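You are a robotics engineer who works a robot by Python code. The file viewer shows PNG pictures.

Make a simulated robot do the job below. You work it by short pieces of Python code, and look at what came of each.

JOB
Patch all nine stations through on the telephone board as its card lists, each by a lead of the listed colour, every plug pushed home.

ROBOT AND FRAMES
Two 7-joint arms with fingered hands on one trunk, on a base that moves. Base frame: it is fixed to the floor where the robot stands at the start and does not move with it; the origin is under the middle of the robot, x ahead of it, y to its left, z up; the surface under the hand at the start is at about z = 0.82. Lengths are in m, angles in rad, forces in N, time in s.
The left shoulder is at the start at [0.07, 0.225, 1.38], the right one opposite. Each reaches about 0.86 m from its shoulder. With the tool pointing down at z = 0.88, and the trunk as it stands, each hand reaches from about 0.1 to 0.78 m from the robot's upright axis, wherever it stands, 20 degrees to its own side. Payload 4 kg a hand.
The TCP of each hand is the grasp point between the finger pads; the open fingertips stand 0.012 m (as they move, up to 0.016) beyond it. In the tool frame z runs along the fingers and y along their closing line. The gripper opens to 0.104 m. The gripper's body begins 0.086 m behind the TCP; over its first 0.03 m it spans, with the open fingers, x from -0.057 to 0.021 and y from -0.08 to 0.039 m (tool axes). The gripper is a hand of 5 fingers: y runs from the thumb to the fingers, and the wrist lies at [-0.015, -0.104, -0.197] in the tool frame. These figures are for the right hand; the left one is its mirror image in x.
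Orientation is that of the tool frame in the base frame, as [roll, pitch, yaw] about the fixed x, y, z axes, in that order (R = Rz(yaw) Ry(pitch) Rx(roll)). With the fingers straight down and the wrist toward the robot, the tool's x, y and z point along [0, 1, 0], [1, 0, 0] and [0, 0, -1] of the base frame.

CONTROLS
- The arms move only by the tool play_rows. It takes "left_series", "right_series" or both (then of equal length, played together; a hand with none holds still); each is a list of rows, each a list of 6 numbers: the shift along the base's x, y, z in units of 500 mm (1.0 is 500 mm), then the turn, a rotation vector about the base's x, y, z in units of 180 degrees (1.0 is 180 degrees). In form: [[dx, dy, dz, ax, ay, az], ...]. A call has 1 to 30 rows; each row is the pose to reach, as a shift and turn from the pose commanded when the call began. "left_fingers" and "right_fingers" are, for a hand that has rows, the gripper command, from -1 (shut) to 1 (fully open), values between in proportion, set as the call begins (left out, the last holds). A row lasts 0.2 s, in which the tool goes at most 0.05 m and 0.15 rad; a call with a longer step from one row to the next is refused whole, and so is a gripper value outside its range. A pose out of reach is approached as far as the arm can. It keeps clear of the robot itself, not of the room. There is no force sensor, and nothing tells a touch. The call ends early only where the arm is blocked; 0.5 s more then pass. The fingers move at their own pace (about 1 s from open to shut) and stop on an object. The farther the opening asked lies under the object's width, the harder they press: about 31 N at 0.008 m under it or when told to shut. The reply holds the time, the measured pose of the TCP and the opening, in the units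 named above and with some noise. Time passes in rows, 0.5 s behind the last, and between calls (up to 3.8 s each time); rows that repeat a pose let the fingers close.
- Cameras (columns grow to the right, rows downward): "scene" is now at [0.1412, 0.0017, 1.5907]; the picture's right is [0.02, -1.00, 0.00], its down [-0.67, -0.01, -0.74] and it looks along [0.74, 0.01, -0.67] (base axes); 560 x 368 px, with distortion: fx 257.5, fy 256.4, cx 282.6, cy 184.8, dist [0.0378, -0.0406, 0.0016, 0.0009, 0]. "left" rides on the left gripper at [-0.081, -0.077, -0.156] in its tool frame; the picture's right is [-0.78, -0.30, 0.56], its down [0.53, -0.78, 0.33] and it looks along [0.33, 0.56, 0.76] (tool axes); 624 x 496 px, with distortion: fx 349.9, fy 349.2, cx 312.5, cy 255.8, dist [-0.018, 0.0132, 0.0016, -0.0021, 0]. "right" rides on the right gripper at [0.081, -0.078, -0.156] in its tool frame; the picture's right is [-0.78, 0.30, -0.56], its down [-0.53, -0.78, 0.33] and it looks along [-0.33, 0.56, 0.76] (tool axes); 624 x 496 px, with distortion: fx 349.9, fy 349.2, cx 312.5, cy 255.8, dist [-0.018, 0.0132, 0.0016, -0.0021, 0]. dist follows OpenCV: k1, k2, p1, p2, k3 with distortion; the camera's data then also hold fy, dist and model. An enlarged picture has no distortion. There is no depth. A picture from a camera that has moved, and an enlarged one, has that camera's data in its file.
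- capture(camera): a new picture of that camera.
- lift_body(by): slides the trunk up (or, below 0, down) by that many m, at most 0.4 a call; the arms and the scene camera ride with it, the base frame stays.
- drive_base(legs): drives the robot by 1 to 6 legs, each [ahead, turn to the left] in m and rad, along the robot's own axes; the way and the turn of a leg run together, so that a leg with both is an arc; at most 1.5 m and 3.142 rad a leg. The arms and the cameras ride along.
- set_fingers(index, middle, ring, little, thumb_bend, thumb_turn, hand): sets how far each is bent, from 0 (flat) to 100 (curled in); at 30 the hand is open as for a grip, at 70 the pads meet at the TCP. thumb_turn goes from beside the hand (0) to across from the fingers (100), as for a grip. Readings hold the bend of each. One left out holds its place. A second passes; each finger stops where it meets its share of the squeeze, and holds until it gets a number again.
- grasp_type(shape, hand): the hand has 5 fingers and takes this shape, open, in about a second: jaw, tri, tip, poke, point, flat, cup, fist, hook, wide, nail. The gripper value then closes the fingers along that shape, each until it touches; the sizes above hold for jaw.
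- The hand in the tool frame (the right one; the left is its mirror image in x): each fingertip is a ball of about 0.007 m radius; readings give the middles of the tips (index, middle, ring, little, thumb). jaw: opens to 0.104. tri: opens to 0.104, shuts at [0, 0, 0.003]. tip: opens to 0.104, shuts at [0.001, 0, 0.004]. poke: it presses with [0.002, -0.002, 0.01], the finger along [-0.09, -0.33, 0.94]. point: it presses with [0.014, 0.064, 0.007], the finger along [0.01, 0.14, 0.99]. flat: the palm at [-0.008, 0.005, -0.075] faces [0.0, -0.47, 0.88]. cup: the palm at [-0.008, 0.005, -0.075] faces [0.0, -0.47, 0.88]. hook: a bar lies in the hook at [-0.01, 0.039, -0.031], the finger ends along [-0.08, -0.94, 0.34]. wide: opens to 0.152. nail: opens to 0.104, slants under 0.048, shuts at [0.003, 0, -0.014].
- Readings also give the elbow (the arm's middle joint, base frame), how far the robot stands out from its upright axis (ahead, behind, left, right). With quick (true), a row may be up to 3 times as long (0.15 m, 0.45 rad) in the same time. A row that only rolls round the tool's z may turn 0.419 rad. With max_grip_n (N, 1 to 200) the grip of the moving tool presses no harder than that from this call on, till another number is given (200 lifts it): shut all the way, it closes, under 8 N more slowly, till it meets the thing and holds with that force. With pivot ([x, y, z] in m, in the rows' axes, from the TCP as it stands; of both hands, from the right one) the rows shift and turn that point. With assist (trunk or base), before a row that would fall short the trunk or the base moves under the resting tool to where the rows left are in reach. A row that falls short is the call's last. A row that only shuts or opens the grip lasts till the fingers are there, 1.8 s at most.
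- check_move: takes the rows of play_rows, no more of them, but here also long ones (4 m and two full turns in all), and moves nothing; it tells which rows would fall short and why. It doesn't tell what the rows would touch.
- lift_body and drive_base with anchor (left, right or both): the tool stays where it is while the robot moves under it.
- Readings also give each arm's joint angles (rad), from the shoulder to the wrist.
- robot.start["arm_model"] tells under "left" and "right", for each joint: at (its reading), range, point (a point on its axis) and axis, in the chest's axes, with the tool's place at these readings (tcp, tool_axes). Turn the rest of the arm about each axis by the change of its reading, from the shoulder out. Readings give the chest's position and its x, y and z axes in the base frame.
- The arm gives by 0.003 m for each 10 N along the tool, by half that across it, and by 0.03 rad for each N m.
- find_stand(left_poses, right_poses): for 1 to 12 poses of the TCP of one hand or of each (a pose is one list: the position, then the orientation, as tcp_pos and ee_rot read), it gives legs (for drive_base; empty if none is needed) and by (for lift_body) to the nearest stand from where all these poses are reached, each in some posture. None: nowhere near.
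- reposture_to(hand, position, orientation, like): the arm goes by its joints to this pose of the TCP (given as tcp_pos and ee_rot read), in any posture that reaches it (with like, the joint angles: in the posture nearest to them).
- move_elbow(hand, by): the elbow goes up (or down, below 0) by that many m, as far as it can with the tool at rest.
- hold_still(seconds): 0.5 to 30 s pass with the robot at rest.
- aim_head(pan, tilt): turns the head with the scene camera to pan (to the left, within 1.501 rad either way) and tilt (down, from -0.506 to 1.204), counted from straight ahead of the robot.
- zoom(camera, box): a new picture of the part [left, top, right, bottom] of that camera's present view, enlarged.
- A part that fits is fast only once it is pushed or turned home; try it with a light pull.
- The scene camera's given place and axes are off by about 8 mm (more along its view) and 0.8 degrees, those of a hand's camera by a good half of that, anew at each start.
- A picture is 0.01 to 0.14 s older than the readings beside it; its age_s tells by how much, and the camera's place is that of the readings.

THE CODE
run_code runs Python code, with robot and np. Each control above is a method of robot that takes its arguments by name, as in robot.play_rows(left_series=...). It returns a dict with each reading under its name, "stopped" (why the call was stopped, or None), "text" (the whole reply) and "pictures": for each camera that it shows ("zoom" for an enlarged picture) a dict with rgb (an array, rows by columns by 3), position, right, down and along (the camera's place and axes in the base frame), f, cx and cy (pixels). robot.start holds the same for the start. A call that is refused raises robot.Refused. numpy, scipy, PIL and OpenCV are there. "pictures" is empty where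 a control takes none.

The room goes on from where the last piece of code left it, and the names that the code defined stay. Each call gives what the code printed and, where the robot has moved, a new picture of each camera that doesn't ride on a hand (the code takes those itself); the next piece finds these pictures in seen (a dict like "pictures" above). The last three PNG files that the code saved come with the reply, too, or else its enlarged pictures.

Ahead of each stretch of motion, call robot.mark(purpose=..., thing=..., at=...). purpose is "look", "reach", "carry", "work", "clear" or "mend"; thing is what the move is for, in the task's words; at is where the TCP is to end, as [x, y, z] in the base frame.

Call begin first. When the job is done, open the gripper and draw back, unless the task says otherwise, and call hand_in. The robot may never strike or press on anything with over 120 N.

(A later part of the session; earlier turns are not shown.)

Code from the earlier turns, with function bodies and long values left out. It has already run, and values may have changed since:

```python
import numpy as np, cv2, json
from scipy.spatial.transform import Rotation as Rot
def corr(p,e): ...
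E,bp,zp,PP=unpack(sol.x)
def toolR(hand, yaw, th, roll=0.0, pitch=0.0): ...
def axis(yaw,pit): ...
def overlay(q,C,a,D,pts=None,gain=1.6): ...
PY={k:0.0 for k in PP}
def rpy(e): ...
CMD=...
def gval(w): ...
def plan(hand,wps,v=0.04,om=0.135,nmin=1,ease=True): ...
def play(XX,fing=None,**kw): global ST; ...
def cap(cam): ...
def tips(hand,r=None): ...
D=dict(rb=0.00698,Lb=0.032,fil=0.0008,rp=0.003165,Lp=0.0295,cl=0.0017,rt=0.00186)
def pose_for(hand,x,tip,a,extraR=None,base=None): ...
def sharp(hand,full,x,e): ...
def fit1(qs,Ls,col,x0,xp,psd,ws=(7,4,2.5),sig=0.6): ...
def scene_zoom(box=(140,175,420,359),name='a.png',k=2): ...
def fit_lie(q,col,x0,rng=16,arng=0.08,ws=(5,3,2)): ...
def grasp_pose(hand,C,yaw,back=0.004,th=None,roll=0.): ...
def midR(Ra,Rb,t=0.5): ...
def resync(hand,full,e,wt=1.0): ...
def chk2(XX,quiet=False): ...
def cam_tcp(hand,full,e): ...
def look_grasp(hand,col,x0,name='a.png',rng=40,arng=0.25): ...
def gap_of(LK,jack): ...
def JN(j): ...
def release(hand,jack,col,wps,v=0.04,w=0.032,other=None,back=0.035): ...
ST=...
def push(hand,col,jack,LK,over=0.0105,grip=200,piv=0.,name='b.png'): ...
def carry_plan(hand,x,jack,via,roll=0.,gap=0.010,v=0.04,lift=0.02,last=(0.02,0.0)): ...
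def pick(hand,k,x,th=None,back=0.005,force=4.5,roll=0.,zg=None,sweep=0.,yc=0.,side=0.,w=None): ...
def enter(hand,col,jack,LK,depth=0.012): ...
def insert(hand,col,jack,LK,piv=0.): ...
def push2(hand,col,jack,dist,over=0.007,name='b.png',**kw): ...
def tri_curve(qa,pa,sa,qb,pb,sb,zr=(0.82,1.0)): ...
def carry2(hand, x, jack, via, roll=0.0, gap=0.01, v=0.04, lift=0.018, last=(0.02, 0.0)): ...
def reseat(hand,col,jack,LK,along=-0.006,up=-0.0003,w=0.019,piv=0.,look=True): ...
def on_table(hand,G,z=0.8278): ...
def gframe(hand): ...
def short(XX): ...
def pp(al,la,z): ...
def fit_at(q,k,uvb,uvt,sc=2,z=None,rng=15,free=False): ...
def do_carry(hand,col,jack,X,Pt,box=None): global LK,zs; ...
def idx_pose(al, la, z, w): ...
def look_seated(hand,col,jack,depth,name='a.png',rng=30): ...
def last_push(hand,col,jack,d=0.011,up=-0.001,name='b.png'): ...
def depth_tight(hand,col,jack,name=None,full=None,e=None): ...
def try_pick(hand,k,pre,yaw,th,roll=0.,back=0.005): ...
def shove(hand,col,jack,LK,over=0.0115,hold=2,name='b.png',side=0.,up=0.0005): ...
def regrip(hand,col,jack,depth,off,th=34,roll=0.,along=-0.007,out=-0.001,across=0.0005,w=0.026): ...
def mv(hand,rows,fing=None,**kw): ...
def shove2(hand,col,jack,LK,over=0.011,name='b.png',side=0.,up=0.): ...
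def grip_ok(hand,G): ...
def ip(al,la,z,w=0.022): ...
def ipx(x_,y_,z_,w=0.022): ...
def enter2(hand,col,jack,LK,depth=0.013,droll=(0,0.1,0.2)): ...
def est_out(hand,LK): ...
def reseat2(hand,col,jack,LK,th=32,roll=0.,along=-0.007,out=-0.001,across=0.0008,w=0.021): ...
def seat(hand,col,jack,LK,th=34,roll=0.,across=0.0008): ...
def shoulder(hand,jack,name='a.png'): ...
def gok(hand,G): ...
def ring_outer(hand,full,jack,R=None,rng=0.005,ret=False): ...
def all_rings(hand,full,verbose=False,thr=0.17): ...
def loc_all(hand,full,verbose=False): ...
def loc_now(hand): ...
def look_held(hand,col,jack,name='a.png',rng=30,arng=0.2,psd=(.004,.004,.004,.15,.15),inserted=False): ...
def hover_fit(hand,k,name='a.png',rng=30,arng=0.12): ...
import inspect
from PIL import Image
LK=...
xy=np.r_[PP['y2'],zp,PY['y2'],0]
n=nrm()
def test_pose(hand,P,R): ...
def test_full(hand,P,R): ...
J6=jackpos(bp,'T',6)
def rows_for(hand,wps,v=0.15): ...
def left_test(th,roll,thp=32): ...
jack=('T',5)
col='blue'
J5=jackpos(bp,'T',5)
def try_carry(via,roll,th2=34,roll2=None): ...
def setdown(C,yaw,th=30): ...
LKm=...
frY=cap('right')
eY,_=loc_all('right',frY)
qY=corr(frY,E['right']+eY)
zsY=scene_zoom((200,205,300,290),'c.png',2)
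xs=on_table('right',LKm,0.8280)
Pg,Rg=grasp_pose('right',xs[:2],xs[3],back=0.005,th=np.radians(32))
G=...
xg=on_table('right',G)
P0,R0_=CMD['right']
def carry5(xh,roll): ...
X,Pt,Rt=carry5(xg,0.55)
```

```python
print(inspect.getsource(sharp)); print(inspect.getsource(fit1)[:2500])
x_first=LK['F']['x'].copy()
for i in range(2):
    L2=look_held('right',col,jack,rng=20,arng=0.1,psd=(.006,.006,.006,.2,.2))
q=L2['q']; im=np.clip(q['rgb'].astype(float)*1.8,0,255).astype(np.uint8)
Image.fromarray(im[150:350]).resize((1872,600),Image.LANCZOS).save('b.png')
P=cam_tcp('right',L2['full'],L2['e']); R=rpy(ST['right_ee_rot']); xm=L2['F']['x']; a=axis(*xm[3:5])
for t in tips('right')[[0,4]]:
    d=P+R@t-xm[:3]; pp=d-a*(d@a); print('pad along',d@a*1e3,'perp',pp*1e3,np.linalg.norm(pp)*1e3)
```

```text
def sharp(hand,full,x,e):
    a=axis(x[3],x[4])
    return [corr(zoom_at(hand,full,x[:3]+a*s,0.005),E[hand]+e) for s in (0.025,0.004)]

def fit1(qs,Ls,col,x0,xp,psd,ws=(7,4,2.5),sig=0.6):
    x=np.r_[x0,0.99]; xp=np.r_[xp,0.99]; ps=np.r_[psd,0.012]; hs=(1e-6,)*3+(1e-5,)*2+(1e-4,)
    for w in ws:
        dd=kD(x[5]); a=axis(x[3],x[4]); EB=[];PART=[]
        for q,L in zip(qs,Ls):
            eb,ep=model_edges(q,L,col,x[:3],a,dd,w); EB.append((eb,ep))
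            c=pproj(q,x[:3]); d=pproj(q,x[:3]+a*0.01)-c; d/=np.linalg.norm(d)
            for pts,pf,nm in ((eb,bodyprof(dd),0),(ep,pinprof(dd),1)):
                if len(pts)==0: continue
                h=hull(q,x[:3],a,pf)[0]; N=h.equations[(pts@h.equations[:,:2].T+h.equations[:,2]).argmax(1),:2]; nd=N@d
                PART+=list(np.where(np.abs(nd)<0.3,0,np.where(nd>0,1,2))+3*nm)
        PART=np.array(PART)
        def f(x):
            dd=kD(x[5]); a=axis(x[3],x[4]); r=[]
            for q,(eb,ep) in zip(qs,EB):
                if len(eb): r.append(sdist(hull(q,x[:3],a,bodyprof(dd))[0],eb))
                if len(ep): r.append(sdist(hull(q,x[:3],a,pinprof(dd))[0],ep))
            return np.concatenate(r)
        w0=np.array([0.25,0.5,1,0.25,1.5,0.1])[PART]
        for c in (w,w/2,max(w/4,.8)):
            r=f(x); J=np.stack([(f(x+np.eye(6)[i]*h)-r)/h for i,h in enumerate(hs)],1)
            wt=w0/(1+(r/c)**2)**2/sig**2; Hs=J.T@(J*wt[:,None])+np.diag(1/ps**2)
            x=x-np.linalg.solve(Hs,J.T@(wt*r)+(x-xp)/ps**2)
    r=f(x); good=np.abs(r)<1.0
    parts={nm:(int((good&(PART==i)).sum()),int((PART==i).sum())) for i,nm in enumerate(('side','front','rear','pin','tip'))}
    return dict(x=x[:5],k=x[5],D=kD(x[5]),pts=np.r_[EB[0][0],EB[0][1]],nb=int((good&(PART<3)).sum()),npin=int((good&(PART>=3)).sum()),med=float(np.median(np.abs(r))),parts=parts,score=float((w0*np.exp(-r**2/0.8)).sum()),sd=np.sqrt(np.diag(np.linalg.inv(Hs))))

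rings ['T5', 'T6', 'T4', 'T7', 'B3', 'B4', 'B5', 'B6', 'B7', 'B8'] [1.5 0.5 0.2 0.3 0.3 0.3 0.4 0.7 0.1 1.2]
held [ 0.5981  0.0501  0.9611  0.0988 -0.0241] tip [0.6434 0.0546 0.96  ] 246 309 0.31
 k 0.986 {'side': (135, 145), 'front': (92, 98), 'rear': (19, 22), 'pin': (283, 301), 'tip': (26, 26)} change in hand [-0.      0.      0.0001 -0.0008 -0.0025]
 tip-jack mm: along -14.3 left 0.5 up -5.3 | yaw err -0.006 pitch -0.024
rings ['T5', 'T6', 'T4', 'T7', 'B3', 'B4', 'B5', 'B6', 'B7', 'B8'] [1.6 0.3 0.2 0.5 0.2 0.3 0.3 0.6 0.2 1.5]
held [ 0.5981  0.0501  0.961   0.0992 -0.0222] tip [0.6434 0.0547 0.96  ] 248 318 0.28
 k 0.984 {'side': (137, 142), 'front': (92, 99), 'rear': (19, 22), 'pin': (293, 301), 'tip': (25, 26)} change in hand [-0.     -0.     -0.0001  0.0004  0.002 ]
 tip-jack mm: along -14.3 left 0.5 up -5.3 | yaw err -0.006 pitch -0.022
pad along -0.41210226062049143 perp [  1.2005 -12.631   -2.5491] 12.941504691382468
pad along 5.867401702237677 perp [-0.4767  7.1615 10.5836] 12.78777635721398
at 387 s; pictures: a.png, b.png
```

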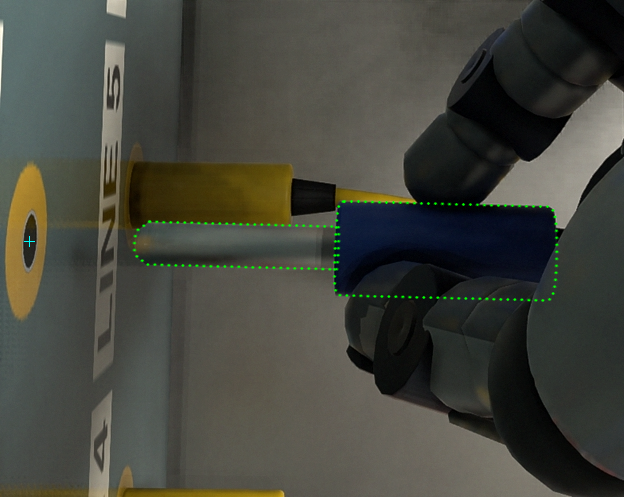

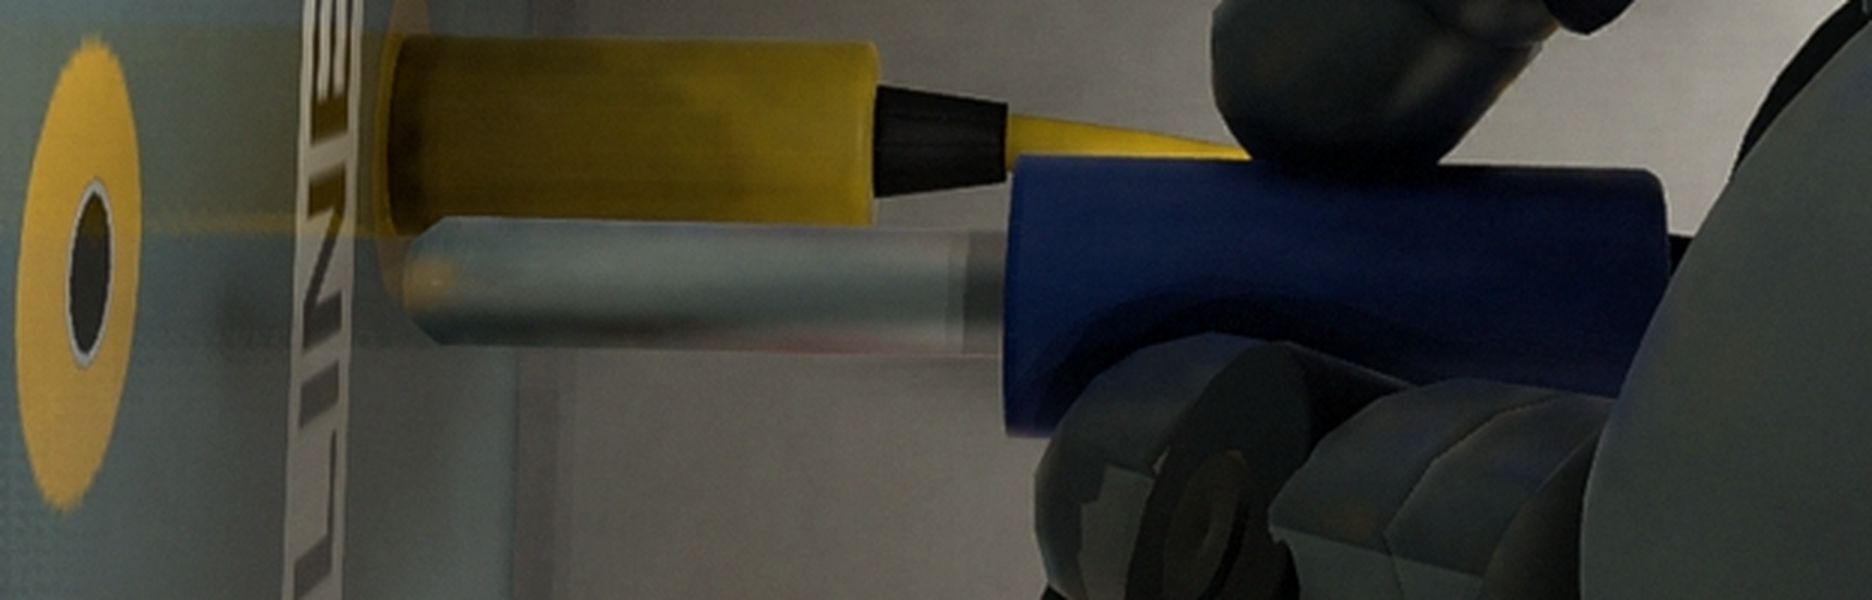

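```python
LK=L2; LK['F']['x']=LK['F']['x']+np.r_[0,0,0.0005,0,0]
LK=seat('right',col,jack,LK,th=34,roll=0.4)
print(gap_of(LK,jack))
```

```text
OK
extra roll 0
right rows 5 tcp [0.6257, 0.0491, 0.972] err mm [-2.1 -0.6 -0.4] rot [-0.004  0.006  0.001] w 0.0093 q [ 0.98 -0.15 -0.91  1.1   0.32 -1.84  2.85]
["right joints allow a turn about the tool's z of: [0.349, -6.283]"]
rings ['T6', 'T4', 'T5', 'T7', 'B3', 'B4', 'B6', 'B7'] [0.9 0.5 1.4 0.2 0.7 0.5 0.6 0.3]
seen tcp [0.626  0.0499 0.9722] -CMD mm [-1.8  0.1 -0.3] 8
in jack [0.6229 0.0524 0.9649 0.0955 0.0089] tip [0.6682 0.0567 0.9653] 237 195 0.36
{'side': (130, 137), 'front': (96, 102), 'rear': (11, 12), 'pin': (195, 210), 'tip': (0, 0)}
 depth 10.6; pads mid: along 3.9 left -3.0 up 4.1 | nominal vs jack axis: across -1.0 out 4.3
OK
right rows 7 tcp [0.6151, 0.0494, 0.9659] err mm [-0.1 -0.  -0.9] rot [-0.004  0.002 -0.001] w 0.0186 q [ 0.99 -0.01 -1.18  1.32  0.32 -1.76  2.82]
["right joints allow a turn about the tool's z of: [0.698, -2.793]"]
rings ['T6', 'T4', 'T7', 'T8', 'B3', 'B4', 'B6', 'B7'] [0.2 0.6 0.5 0.8 0.4 0.2 0.8 0.3]
seen tcp [0.614  0.0495 0.9666] -CMD mm [-1.2  0.  -0.2] 8
in jack [0.6231 0.0517 0.9648 0.114  0.0857] tip [0.6682 0.0569 0.9687] 436 158 0.43
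{'side': (296, 359), 'front': (104, 106), 'rear': (36, 51), 'pin': (158, 188), 'tip': (0, 0)}
 depth 10.6; pads mid: along -7.1 left -0.4 up -0.4 | nominal vs jack axis: across 0.9 out -0.9
[[ 0.0006  0.0185  0.0033]
 [ 0.0003 -0.0184  0.003 ]]
OK
right rows 12 tcp [0.6344, 0.0525, 0.9662] err mm [-2.2 -0.8 -1.3] rot [-0.     0.003 -0.001] w 0.0057 q [ 1.09 -0.03 -1.26  1.22  0.44 -1.68  2.85]
["right joints allow a turn about the tool's z of: [0.698, -2.793]"]
[[ 0.0012  0.0119  0.005 ]
 [-0.0003 -0.01    0.0019]]
rings ['T6', 'T4', 'T5', 'T7', 'T8', 'B3', 'B4', 'B6', 'B7'] [0.2 0.7 0.2 0.4 0.4 1.3 0.8 0.3 0.2]
seen tcp [0.6345 0.0537 0.967 ] -CMD mm [-2.1  0.4 -0.5] 9
in jack [0.642  0.0536 0.9664 0.1171 0.0271] tip [0.6871 0.0589 0.9677] 307 0 0.35
{'side': (203, 260), 'front': (96, 104), 'rear': (8, 8), 'pin': (0, 0), 'tip': (0, 0)}
 depth 29.7; pads mid: along -5.1 left 1.0 up -2.2 | nominal vs jack axis: across -1.1 out -1.4
('T', 5) depth 29.83 [0.6421 0.0536 0.9655 0.1137 0.0002] {'side': (197, 276), 'front': (92, 103), 'rear': (8, 8), 'pin': (0, 0), 'tip': (0, 0)}
0.029678522180004545
at 395 s; pictures: scene, a.png, b.png
```

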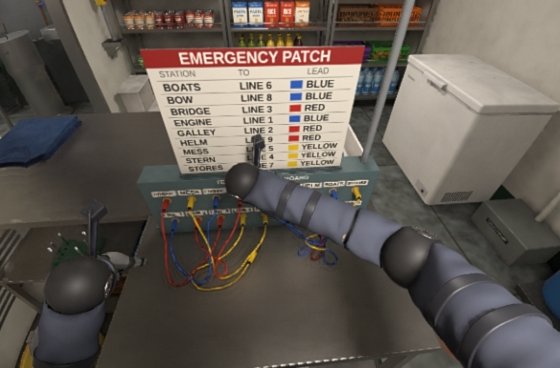

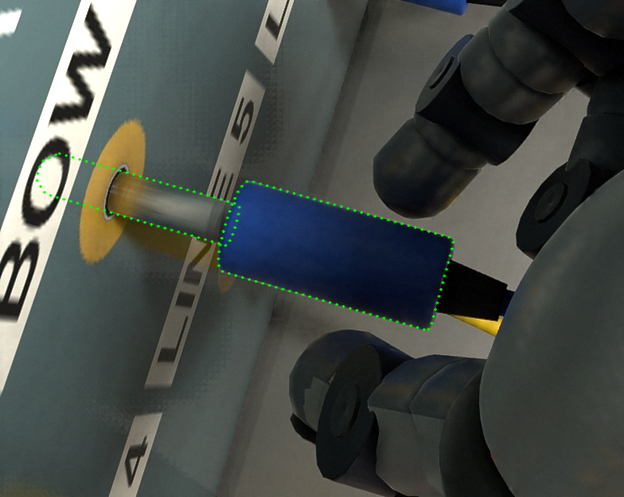

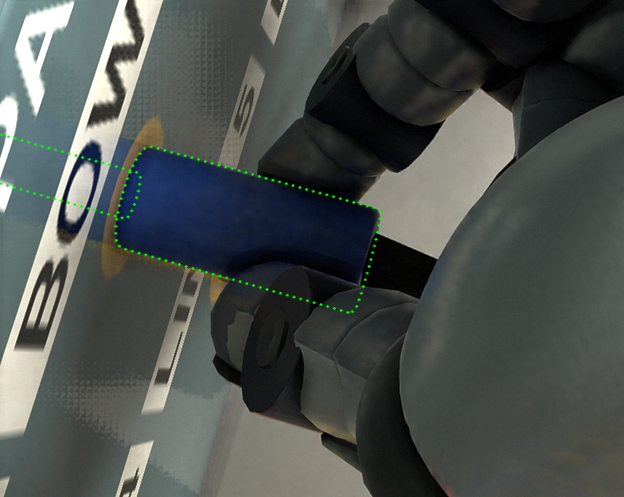

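```python
shoulder('right',jack,'a.png')
pa=[(205,235),(245,285),(272,345),(282,410),(283,480),(279,520),(276,560),(277,620),(278,690),(268,770),(245,830),(215,885)]
pb=[(697,178),(695,210),(690,240),(670,300),(645,345),(610,390),(575,428),(545,460),(520,500),(480,550),(435,590),(370,628)]
S=tri_curve(qY,pa,2,zsY,pb,2,zr=(0.815,0.90))
z=None
Fy=fit_lie(qY,'yellow',xy,rng=10,arng=0.15); print(Fy['x'],Fy['parts'])
ay=axis(Fy['x'][3],0); ly=np.array([-ay[1],ay[0],0])
for s_ in S: d=s_[:3]-Fy['x'][:3]; print(s_.round(4),'along %.1f left %.1f up %.1f'%(d@ay*1e3,d@ly*1e3,d[2]*1e3))
im=overlay(qY,Fy['x'][:3],axis(Fy['x'][3],0),D,None,1.5)
im=cv2.resize(im,(1248,992))
for u,v in pa: cv2.circle(im,(u,v),3,(255,0,255),-1)
Image.fromarray(im).save('b.png')
```

```text
[ 0.5433  0.0867  0.8274 -0.3899 -0.    ] {'side': (25, 27), 'front': (9, 9), 'rear': (2, 3), 'pin': (8, 11), 'tip': (4, 4)}
[0.6143 0.0505 0.881  0.1183] along 79.4 left -6.5 up 53.5
[0.5947 0.0518 0.8758 0.0682] along 60.8 left -12.8 up 48.4
[0.576  0.0572 0.8693 0.0551] along 41.4 left -14.9 up 41.9
[0.5605 0.0664 0.8616 0.0495] along 23.7 left -12.3 up 34.2
[0.5401 0.0794 0.8611 0.0625] along -0.2 left -8.0 up 33.6
[0.5322 0.0865 0.8582 0.0879] along -10.2 left -4.5 up 30.8
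[0.5225 0.0935 0.8582 0.0335] along -21.8 left -1.7 up 30.8
[0.5154 0.1014 0.8466 0.1363] along -31.4 left 3.0 up 19.1
[0.5001 0.1113 0.8454 0.1783] along -49.3 left 6.3 up 18.0
[0.4843 0.1229 0.8485 0.1113] along -68.3 left 11.0 up 21.1
[0.4767 0.1327 0.8491 0.1875] along -79.1 left 17.2 up 21.7
[0.474  0.1432 0.8429 1.5906] along -85.6 left 25.9 up 15.5
at 395 s; pictures: a.png, b.png
```

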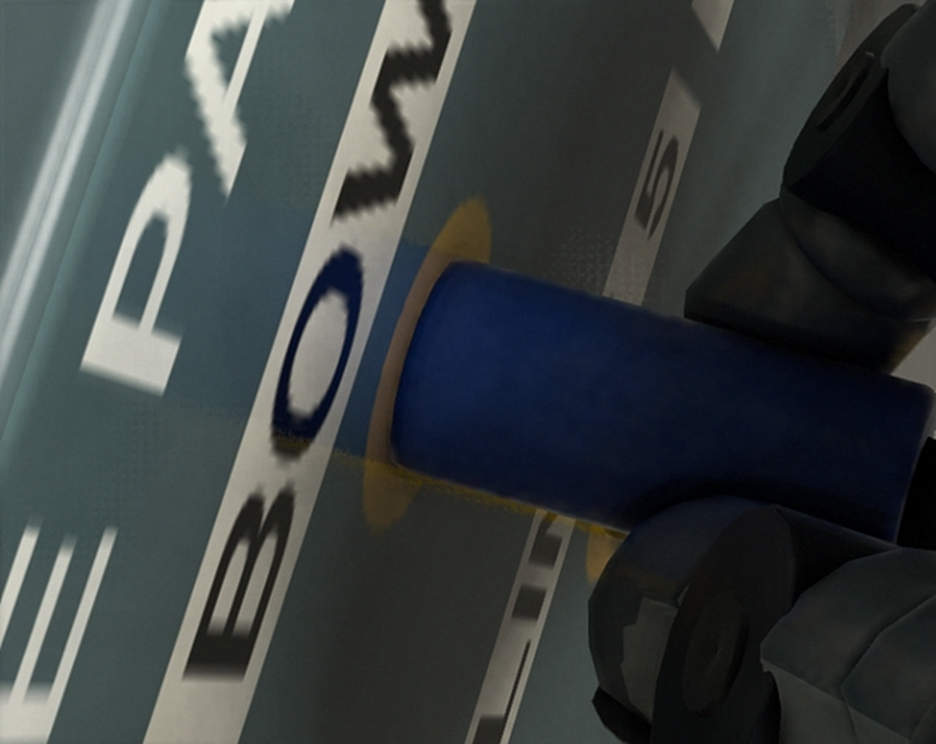

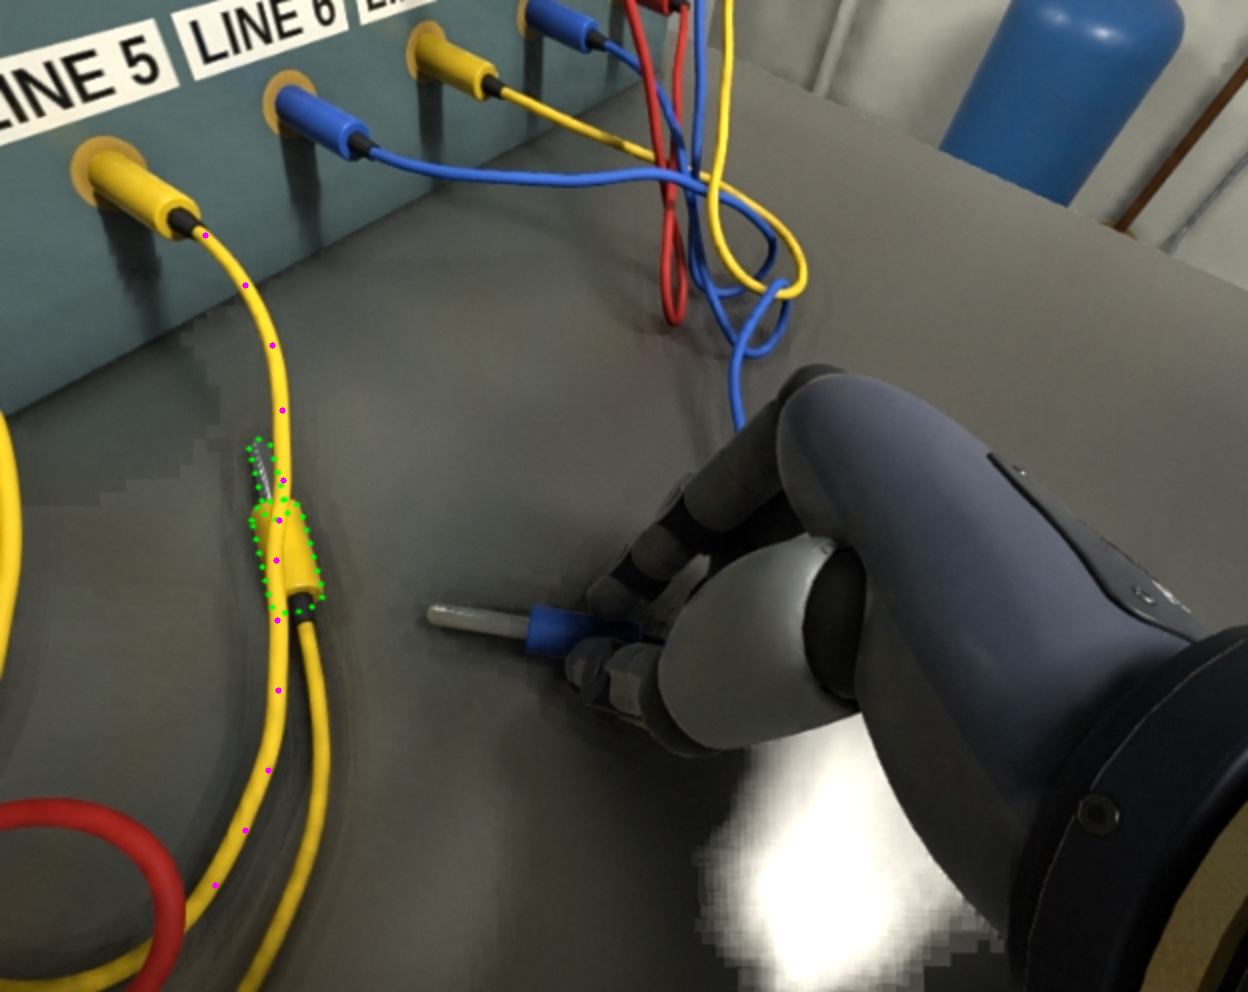

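```python
xy=Fy['x'].copy(); PP['y2']=xy[:2]; PY['y2']=xy[3]
thg=np.radians(32)
Pg,Rg=grasp_pose('left',xy[:2],xy[3]+0.05,back=0.005,th=thg)
Pin=Pg-ly*0.058-ay*0.012; Pin[2]=0.853
Phov=Pg+ly*0.002; Phov[2]=0.850
PL0,RL0=CMD['left']; P0,R0_=CMD['right']
wl=[((0.455,0.20,0.955),midR(RL0,Rg,0.35)),((0.47,0.07,0.915),midR(RL0,Rg,0.8)),(Pin+[-0.008,0.002,0.02],Rg),(Pin,Rg)]
XL=plan('left',wl,v=0.04); XL=np.r_[np.zeros((3,6)),XL]
Rrest=toolR('right',-0.08,np.radians(35),0.25)
wr=[((0.565,-0.01,1.02),R0_),((0.495,-0.16,1.03),midR(R0_,Rrest,0.5)),((0.45,-0.36,1.0),Rrest)]
XR=plan('right',[(P0-R0_[:,2]*0.035,R0_)]+wr,v=0.047); XR=np.r_[np.zeros((1,6)),XR]
N=max(len(XL),len(XR)); pad=lambda X:np.r_[X,np.repeat(X[-1:],N-len(X),0)]
def wr_(hand,X):
    P,R=CMD[hand]; w=np.array([-0.015 if hand=='right' else 0.015,-0.104,-0.197])
    return np.array([P+x[:3]+Rot.from_rotvec(x[3:]).as_matrix()@R@w for x in pad(X)]),P+pad(X)[:,:3]
wL,tL=wr_('left',XL); wR,tR=wr_('right',XR)
print(len(XL),len(XR),np.linalg.norm(wL-wR,axis=1).round(2),np.linalg.norm(tL-tR,axis=1).round(2))
rv=XL[-1,3:]
ex=np.array([np.r_[Phov-PL0,rv],np.r_[Pg-PL0,rv]])
print(short({'left':np.r_[pad(XL),ex],'right':XR}),Pin,Phov)
```

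```text
13 13 [0.28 0.28 0.28 0.27 0.26 0.25 0.25 0.24 0.24 0.25 0.26 0.3  0.32] [0.33 0.33 0.34 0.34 0.33 0.33 0.33 0.34 0.34 0.35 0.37 0.41 0.43]
fall short: row 6, 7, 8, 9 (row 6: joint 6, 7 at its end (1 is at the shoulder); short by 0.02 m and 0.017 rad; another posture of the arm reaches the [0.504  0.0409 0.853 ] [0.5379 0.0918 0.85  ]
at 395 s; pictures: scene
```

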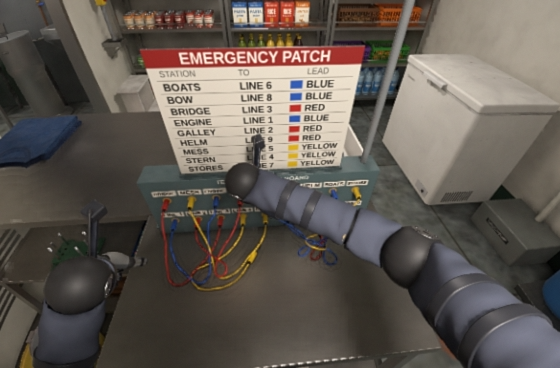

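```python
print('R',short({'right':XR}))
for th,ro,yw in [(40,0.35,0.15),(44,0.4,0.25),(40,0.45,0.3)]:
    Rm=toolR('right',yw,np.radians(th),ro); Rrest=toolR('right',0.05,np.radians(40),0.25)
    wr=[((0.57,-0.01,1.012),midR(R0_,Rm,0.6)),((0.51,-0.16,1.015),Rm),((0.46,-0.36,0.99),Rrest)]
    XR=plan('right',[(P0-R0_[:,2]*0.035,R0_)]+wr,v=0.047); XR=np.r_[np.zeros((1,6)),XR]
    print(th,ro,yw,len(XR),short({'right':XR}),'|',short({'left':np.r_[XL,ex],'right':XR}))
```

```text
R fall short: row 6, 7, 8, 9 (row 6: joint 6, 7 at its end (1 is at the shoulder); short by 0.02 m and 0.017 rad; another posture of the arm reaches the
40 0.35 0.15 13 OK | OK
44 0.4 0.25 13 OK | OK
40 0.45 0.3 13 OK | OK
at 395 s; pictures: scene
```

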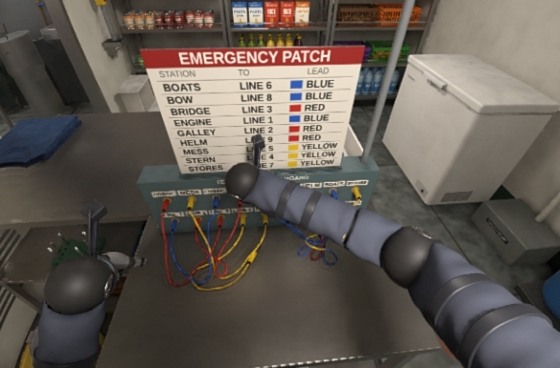

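```python
Rm=toolR('right',0.15,np.radians(40),0.35); Rrest=toolR('right',0.05,np.radians(40),0.25)
wr=[((0.57,-0.01,1.012),midR(R0_,Rm,0.6)),((0.51,-0.16,1.015),Rm),((0.46,-0.36,0.99),Rrest)]
r=release('right',('T',5),'blue',wr,v=0.047,w=0.05,other={'left':XL})
if r is not None:
    fl=cap('left'); Image.fromarray(np.clip(fl['rgb']*1.3,0,255).astype(np.uint8)).resize((1248,992)).save('b.png')
    zs=scene_zoom((170,175,430,345),'c.png',2)
```

```text
OK
right rows 13 tcp [0.4593, -0.3613, 0.9892] err mm [-0.7 -1.3 -0.8] rot [-0.002 -0.     0.002] w 0.0498 q [ 0.69  1.35 -1.13  2.33  0.41 -1.47  2.92]
left rows 13 tcp [0.503, 0.0399, 0.8524] err mm [-1.  -1.  -0.6] rot [0.002 0.002 0.004] w 0.0264 q [ 0.2  -0.03 -0.8   1.65 -0.69 -1.64  2.12]
["left joints allow a turn about the tool's z of: [6.283, -0.175]", "right joints allow a turn about the tool's z of: [0.873, -2.269]"]
at 399 s; pictures: scene, b.png, c.png
```

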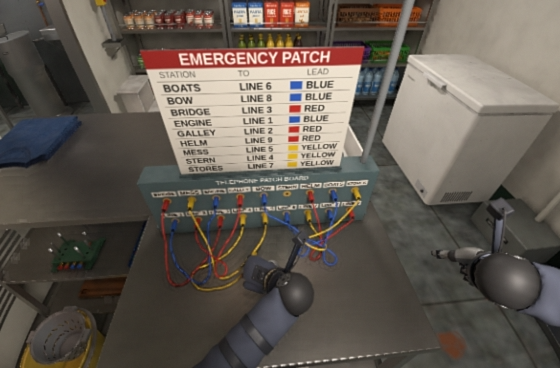

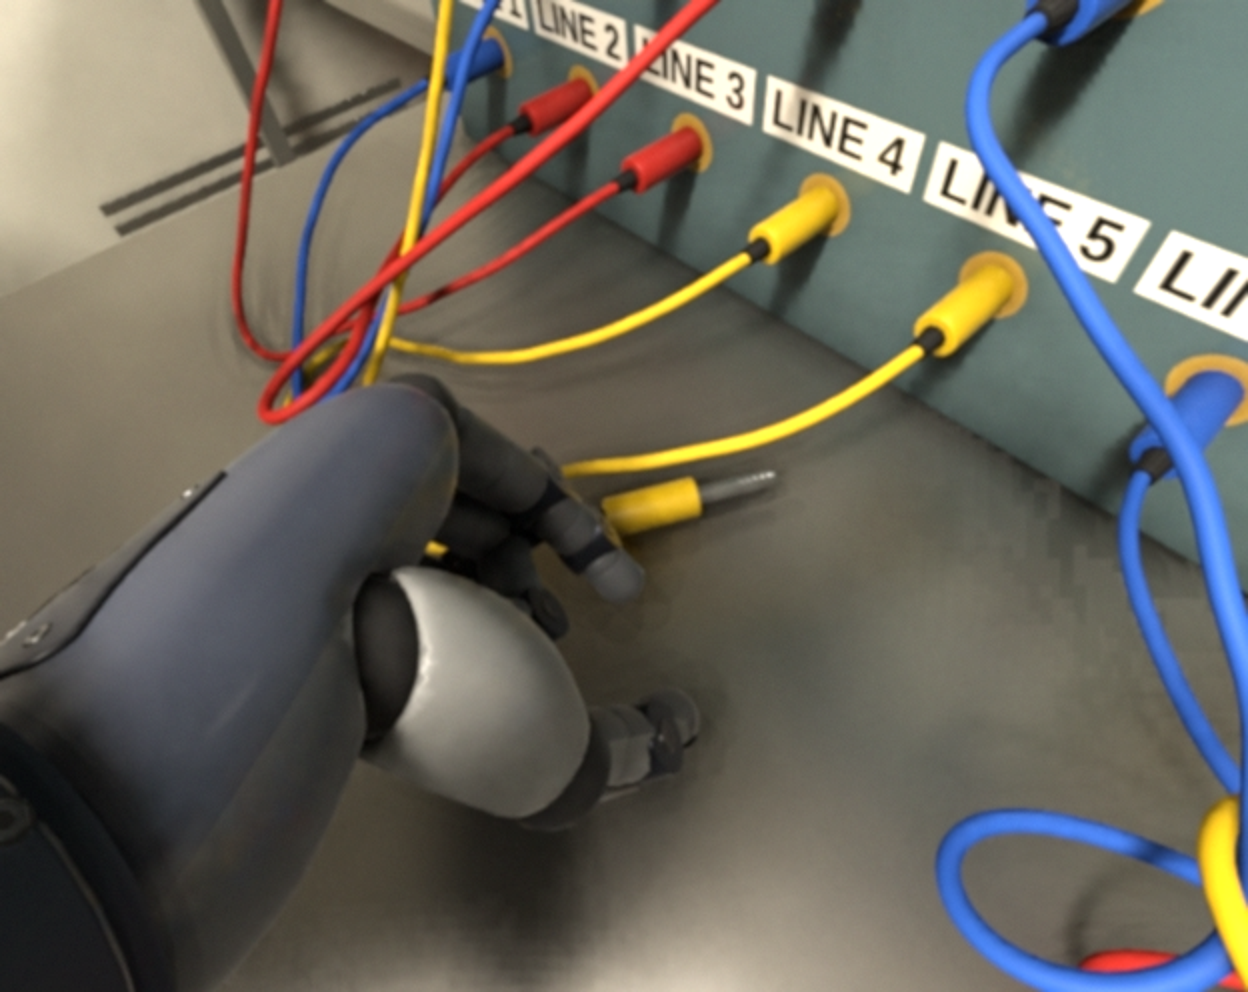

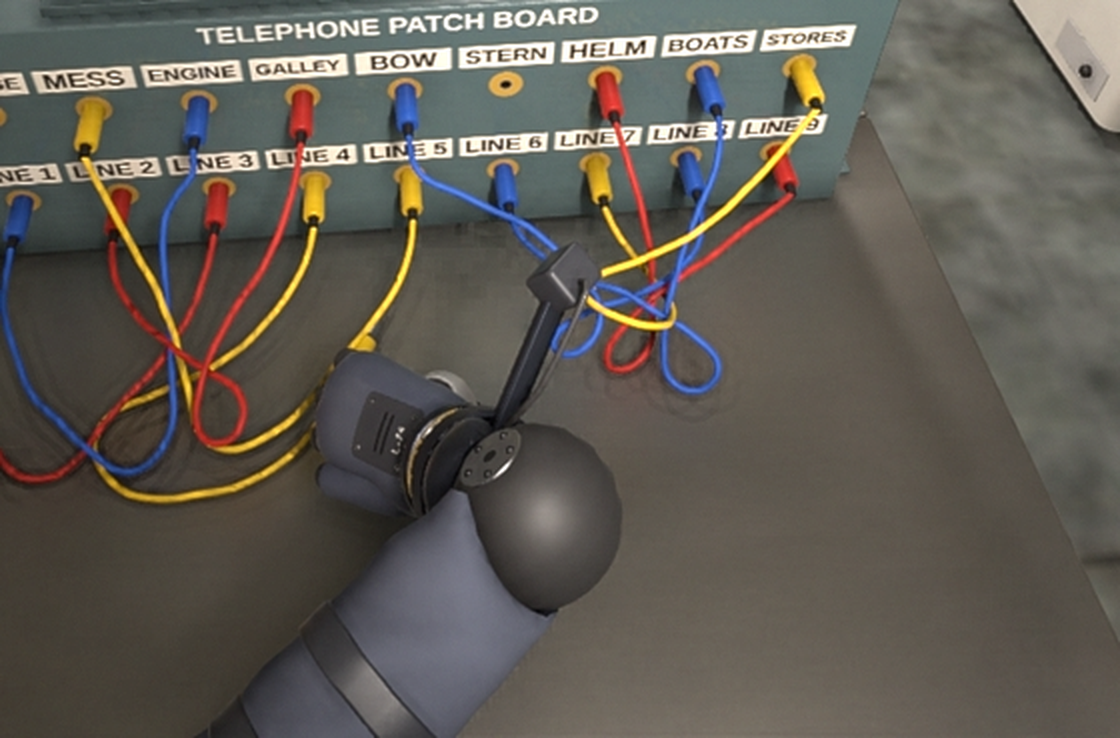

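```python
H=hover_fit('left','y2')
x=H['F']['x'].copy()
Pg,Rg=grasp_pose('left',x[:2],x[3]+0.05,back=0.005,th=thg)
ay=axis(x[3],0); ly=np.array([-ay[1],ay[0],0])
Phov=Pg+ly*0.002; Phov[2]=0.8495
X=plan('left',[(Phov,Rg)],v=0.02)
if np.linalg.norm(x[:2]-xy[:2])<0.004 and chk2({'left':X}):
    robot.mark(purpose='reach',thing='yellow plug for STERN',at=[float(Pg[0]),float(Pg[1]),0.832])
    play({'left':X})
    H=hover_fit('left','y2')
    Image.fromarray(np.clip(H['full']['rgb']*1.3,0,255).astype(np.uint8)).resize((1248,992)).save('b.png')
    zs=scene_zoom((170,195,320,305),'c.png',2)
```

```text
rings ['B3', 'B4', 'B5', 'B6'] [0.3 0.2 0.2 0. ]
lying [ 0.5435  0.0867  0.8274 -0.3855 -0.    ] {'side': (118, 118), 'front': (30, 30), 'rear': (4, 7), 'pin': (98, 98), 'tip': (16, 16)} moved [ 0.0001 -0.     -0.      0.0043 -0.    ]
free [ 0.543   0.0861  0.8285 -0.3755 -0.0149] tip [0.5853 0.0694 0.8278] 154 114 0.06
true-CMD mm [-0.5 -2.1  0.3]
OK
left rows 5 tcp [0.5371, 0.0939, 0.8486] err mm [-0.9  2.1 -0.9] rot [0.002 0.004 0.001] w 0.0262 q [ 0.23  0.07 -0.71  1.65 -0.59 -1.56  2.07]
["left joints allow a turn about the tool's z of: [6.283, -0.524]"]
rings ['B2', 'B3', 'B4', 'B5'] [0.2 0.1 0.2 0.1]
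lying [ 0.5434  0.0865  0.8274 -0.3836 -0.    ] {'side': (86, 86), 'front': (16, 30), 'rear': (24, 24), 'pin': (99, 99), 'tip': (17, 17)} moved [ 0.0001 -0.0002  0.      0.0062 -0.    ]
free [ 0.5433  0.0863  0.8281 -0.3798 -0.0106] tip [0.5855 0.0695 0.8276] 140 116 0.14
true-CMD mm [-1.7  0.9 -0.9]
at 400 s; pictures: scene, a.png, b.png, c.png
```

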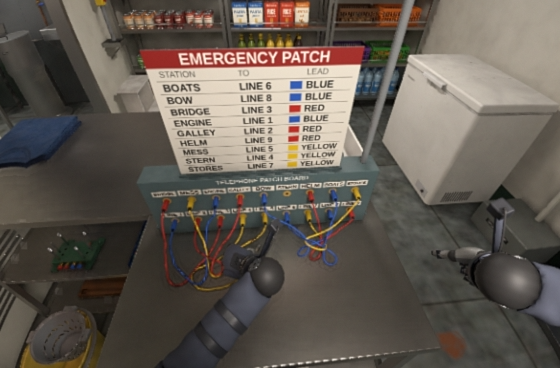

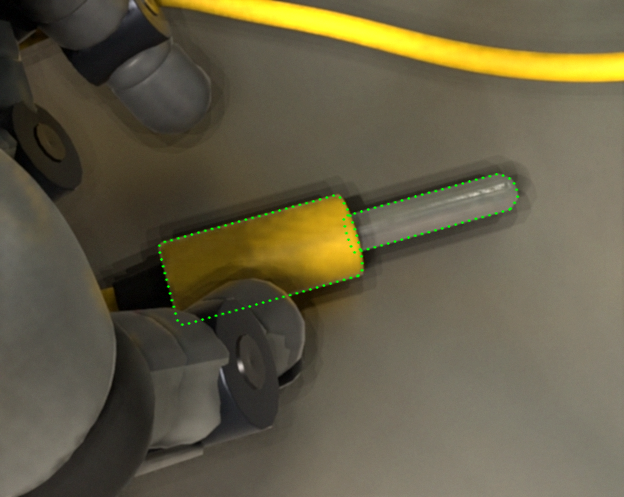

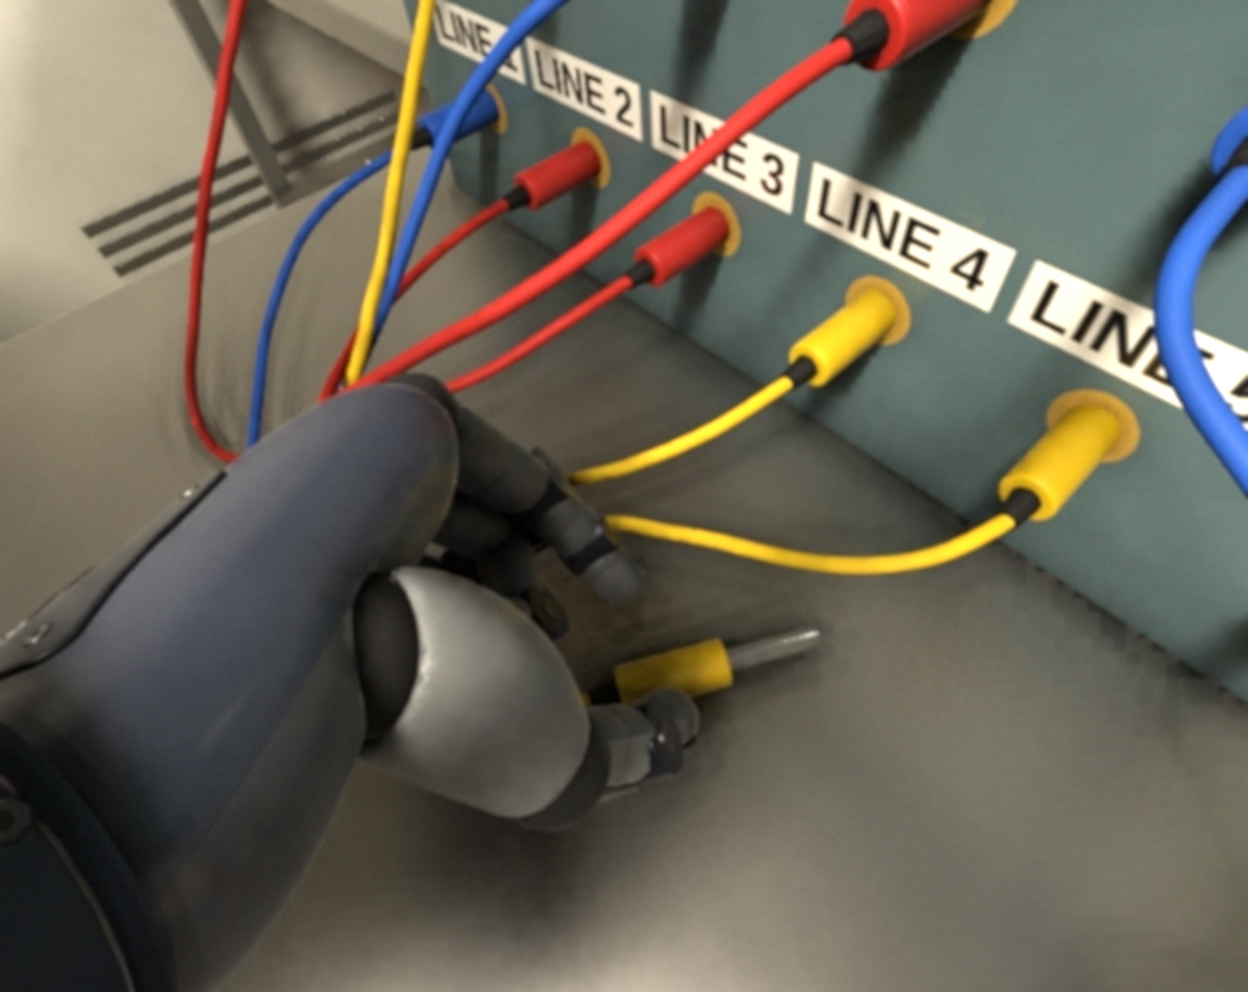

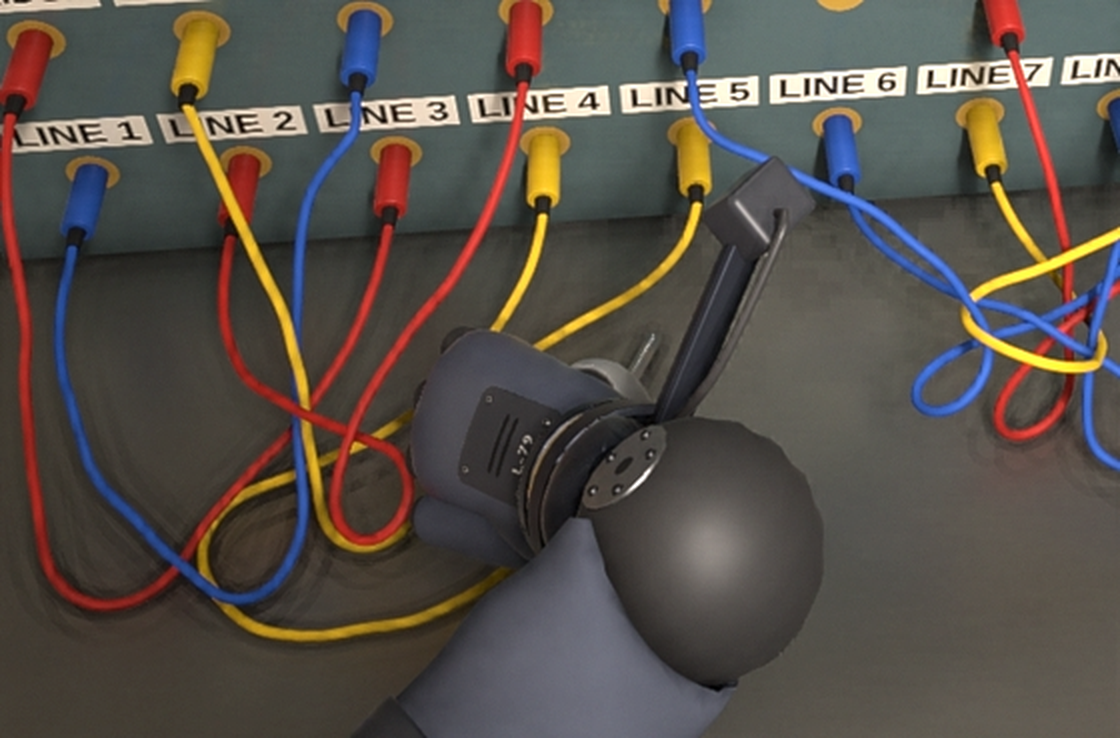

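```python
x=(H['F']['x']+np.r_[H['F2']['x'][:2],zp,H['F2']['x'][3],0])/2
G=pick('left','y2',x,th=thg,back=0.005,force=4.5,zg=0.8318,yc=0.03)
print(gok('left',G))
xg=on_table('left',G); jack=('T',6); col='yellow'
def try6(via,roll):
    X,Pt=carry2('left',xg,jack,via,roll,v=0.034,gap=0.012,last=(0.012,0.002),lift=0.012)
    R1=toolR('left',bp[3],np.radians(34),roll); P0,R0_=CMD['left']
    rv=Rot.from_matrix(R1@R0_.T).as_rotvec()
    ex=np.array([np.r_[Pt+n*0.025-P0,X[-1,3:]],np.r_[J6-n*0.043-P0,rv],np.r_[J6-n*0.012-P0,rv]])
    return len(X),short({'left':np.r_[X,ex]})
for roll in (0.3,0.4,0.5):
    via=[((0.51,0.05,0.853),-0.4,32,0.0),((0.482,0.015,0.875),-0.38,33,0.1),((0.50,0.005,0.945),-0.22,34,roll*0.8),((0.555,-0.015,0.978),0.0,33,roll)]
    print(roll,try6(via,roll))
```

```text
left rows 2 tcp [0.5378, 0.0906, 0.8338] err mm [0.7 0.8 2. ] rot [0.004 0.005 0.003] w 0.0262 q [ 0.23  0.07 -0.71  1.61 -0.6  -1.52  2.09]
["left joints allow a turn about the tool's z of: [6.283, -0.524]"]
left rows 3 tcp [0.5374, 0.0908, 0.8338] err mm [0.3 1.  2. ] rot [0.004 0.005 0.003] w 0.0032 q [ 0.22  0.07 -0.71  1.61 -0.6  -1.52  2.09]
["left joints allow a turn about the tool's z of: [6.283, -0.524]"]
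[[-0.0011  0.0087  0.0046]
 [-0.0012 -0.0153  0.0036]] 402.4
rings ['B2', 'B3', 'B4', 'B5'] [0.2 0.2 0.7 0.2]
seen tcp [0.5367 0.0898 0.8333] -CMD mm [-0.4  0.   1.5] 4
grasp [ 0.5433  0.0855  0.8281 -0.3937 -0.0081] tip [0.5854 0.068  0.8277] 339 327 0.21
 k 0.996 {'side': (220, 235), 'front': (85, 114), 'rear': (34, 36), 'pin': (298, 298), 'tip': (29, 29)} moved [ 0.     -0.001   0.0007 -0.012  -0.0081]
 pads mid: along -4.6 above axis 2.3 mm
sep 0.024
True
0.3 (11, 'OK')
0.4 (11, 'OK')
0.5 (11, 'OK')
at 402 s; pictures: scene, a.png
```

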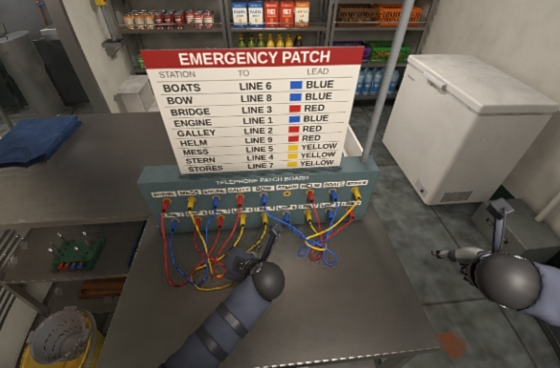

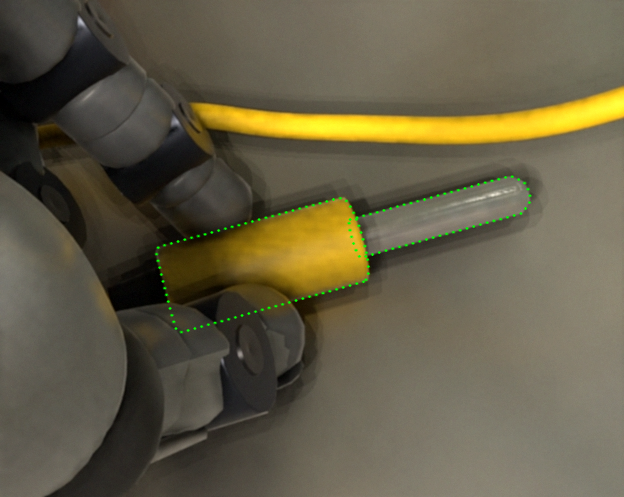

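```python
roll=0.4
via=[((0.512,0.05,0.849),-0.4,32,0.0),((0.482,0.015,0.872),-0.38,33,0.1),((0.50,0.005,0.945),-0.22,34,roll*0.8),((0.555,-0.015,0.978),0.0,33,roll)]
X,Pt=carry2('left',xg,jack,via,roll,v=0.032,gap=0.012,last=(0.012,0.002),lift=0.008)
do_carry('left',col,jack,X,Pt,(150,175,410,345))
print(tips('left')[[0,4]])
```

```text
11 [ 0.5997 -0.0139  0.9684]
OK
left rows 11 tcp [0.602, -0.0143, 0.9686] err mm [ 2.3 -0.4  0.2] rot [0.001 0.004 0.004] w 0.002 q [ 0.79 -0.14 -0.83  1.34 -0.05 -1.96  2.71]
["left joints allow a turn about the tool's z of: [6.283, -0.524]"]
rings ['T6', 'T3', 'T4', 'T5', 'T7', 'B4', 'B5', 'B6', 'B7', 'B8'] [0.2 0.1 0.3 0.2 0.  0.5 0.1 1.4 0.2 0.8]
held [ 0.6087 -0.017   0.9649  0.0585  0.0421] tip [ 0.6541 -0.0144  0.9669] 338 291 0.27
 k 0.974 {'side': (225, 236), 'front': (88, 107), 'rear': (25, 36), 'pin': (263, 283), 'tip': (28, 29)} change in hand [-0.0002 -0.0007 -0.0004 -0.048   0.0386]
 tip-jack mm: along -10.9 left -3.3 up 1.5 | yaw err -0.046 pitch 0.042
[[-0.0011  0.0087  0.0046]
 [ 0.0011 -0.0142  0.0035]]
at 405 s; pictures: scene, a.png, b.png, c.png
```

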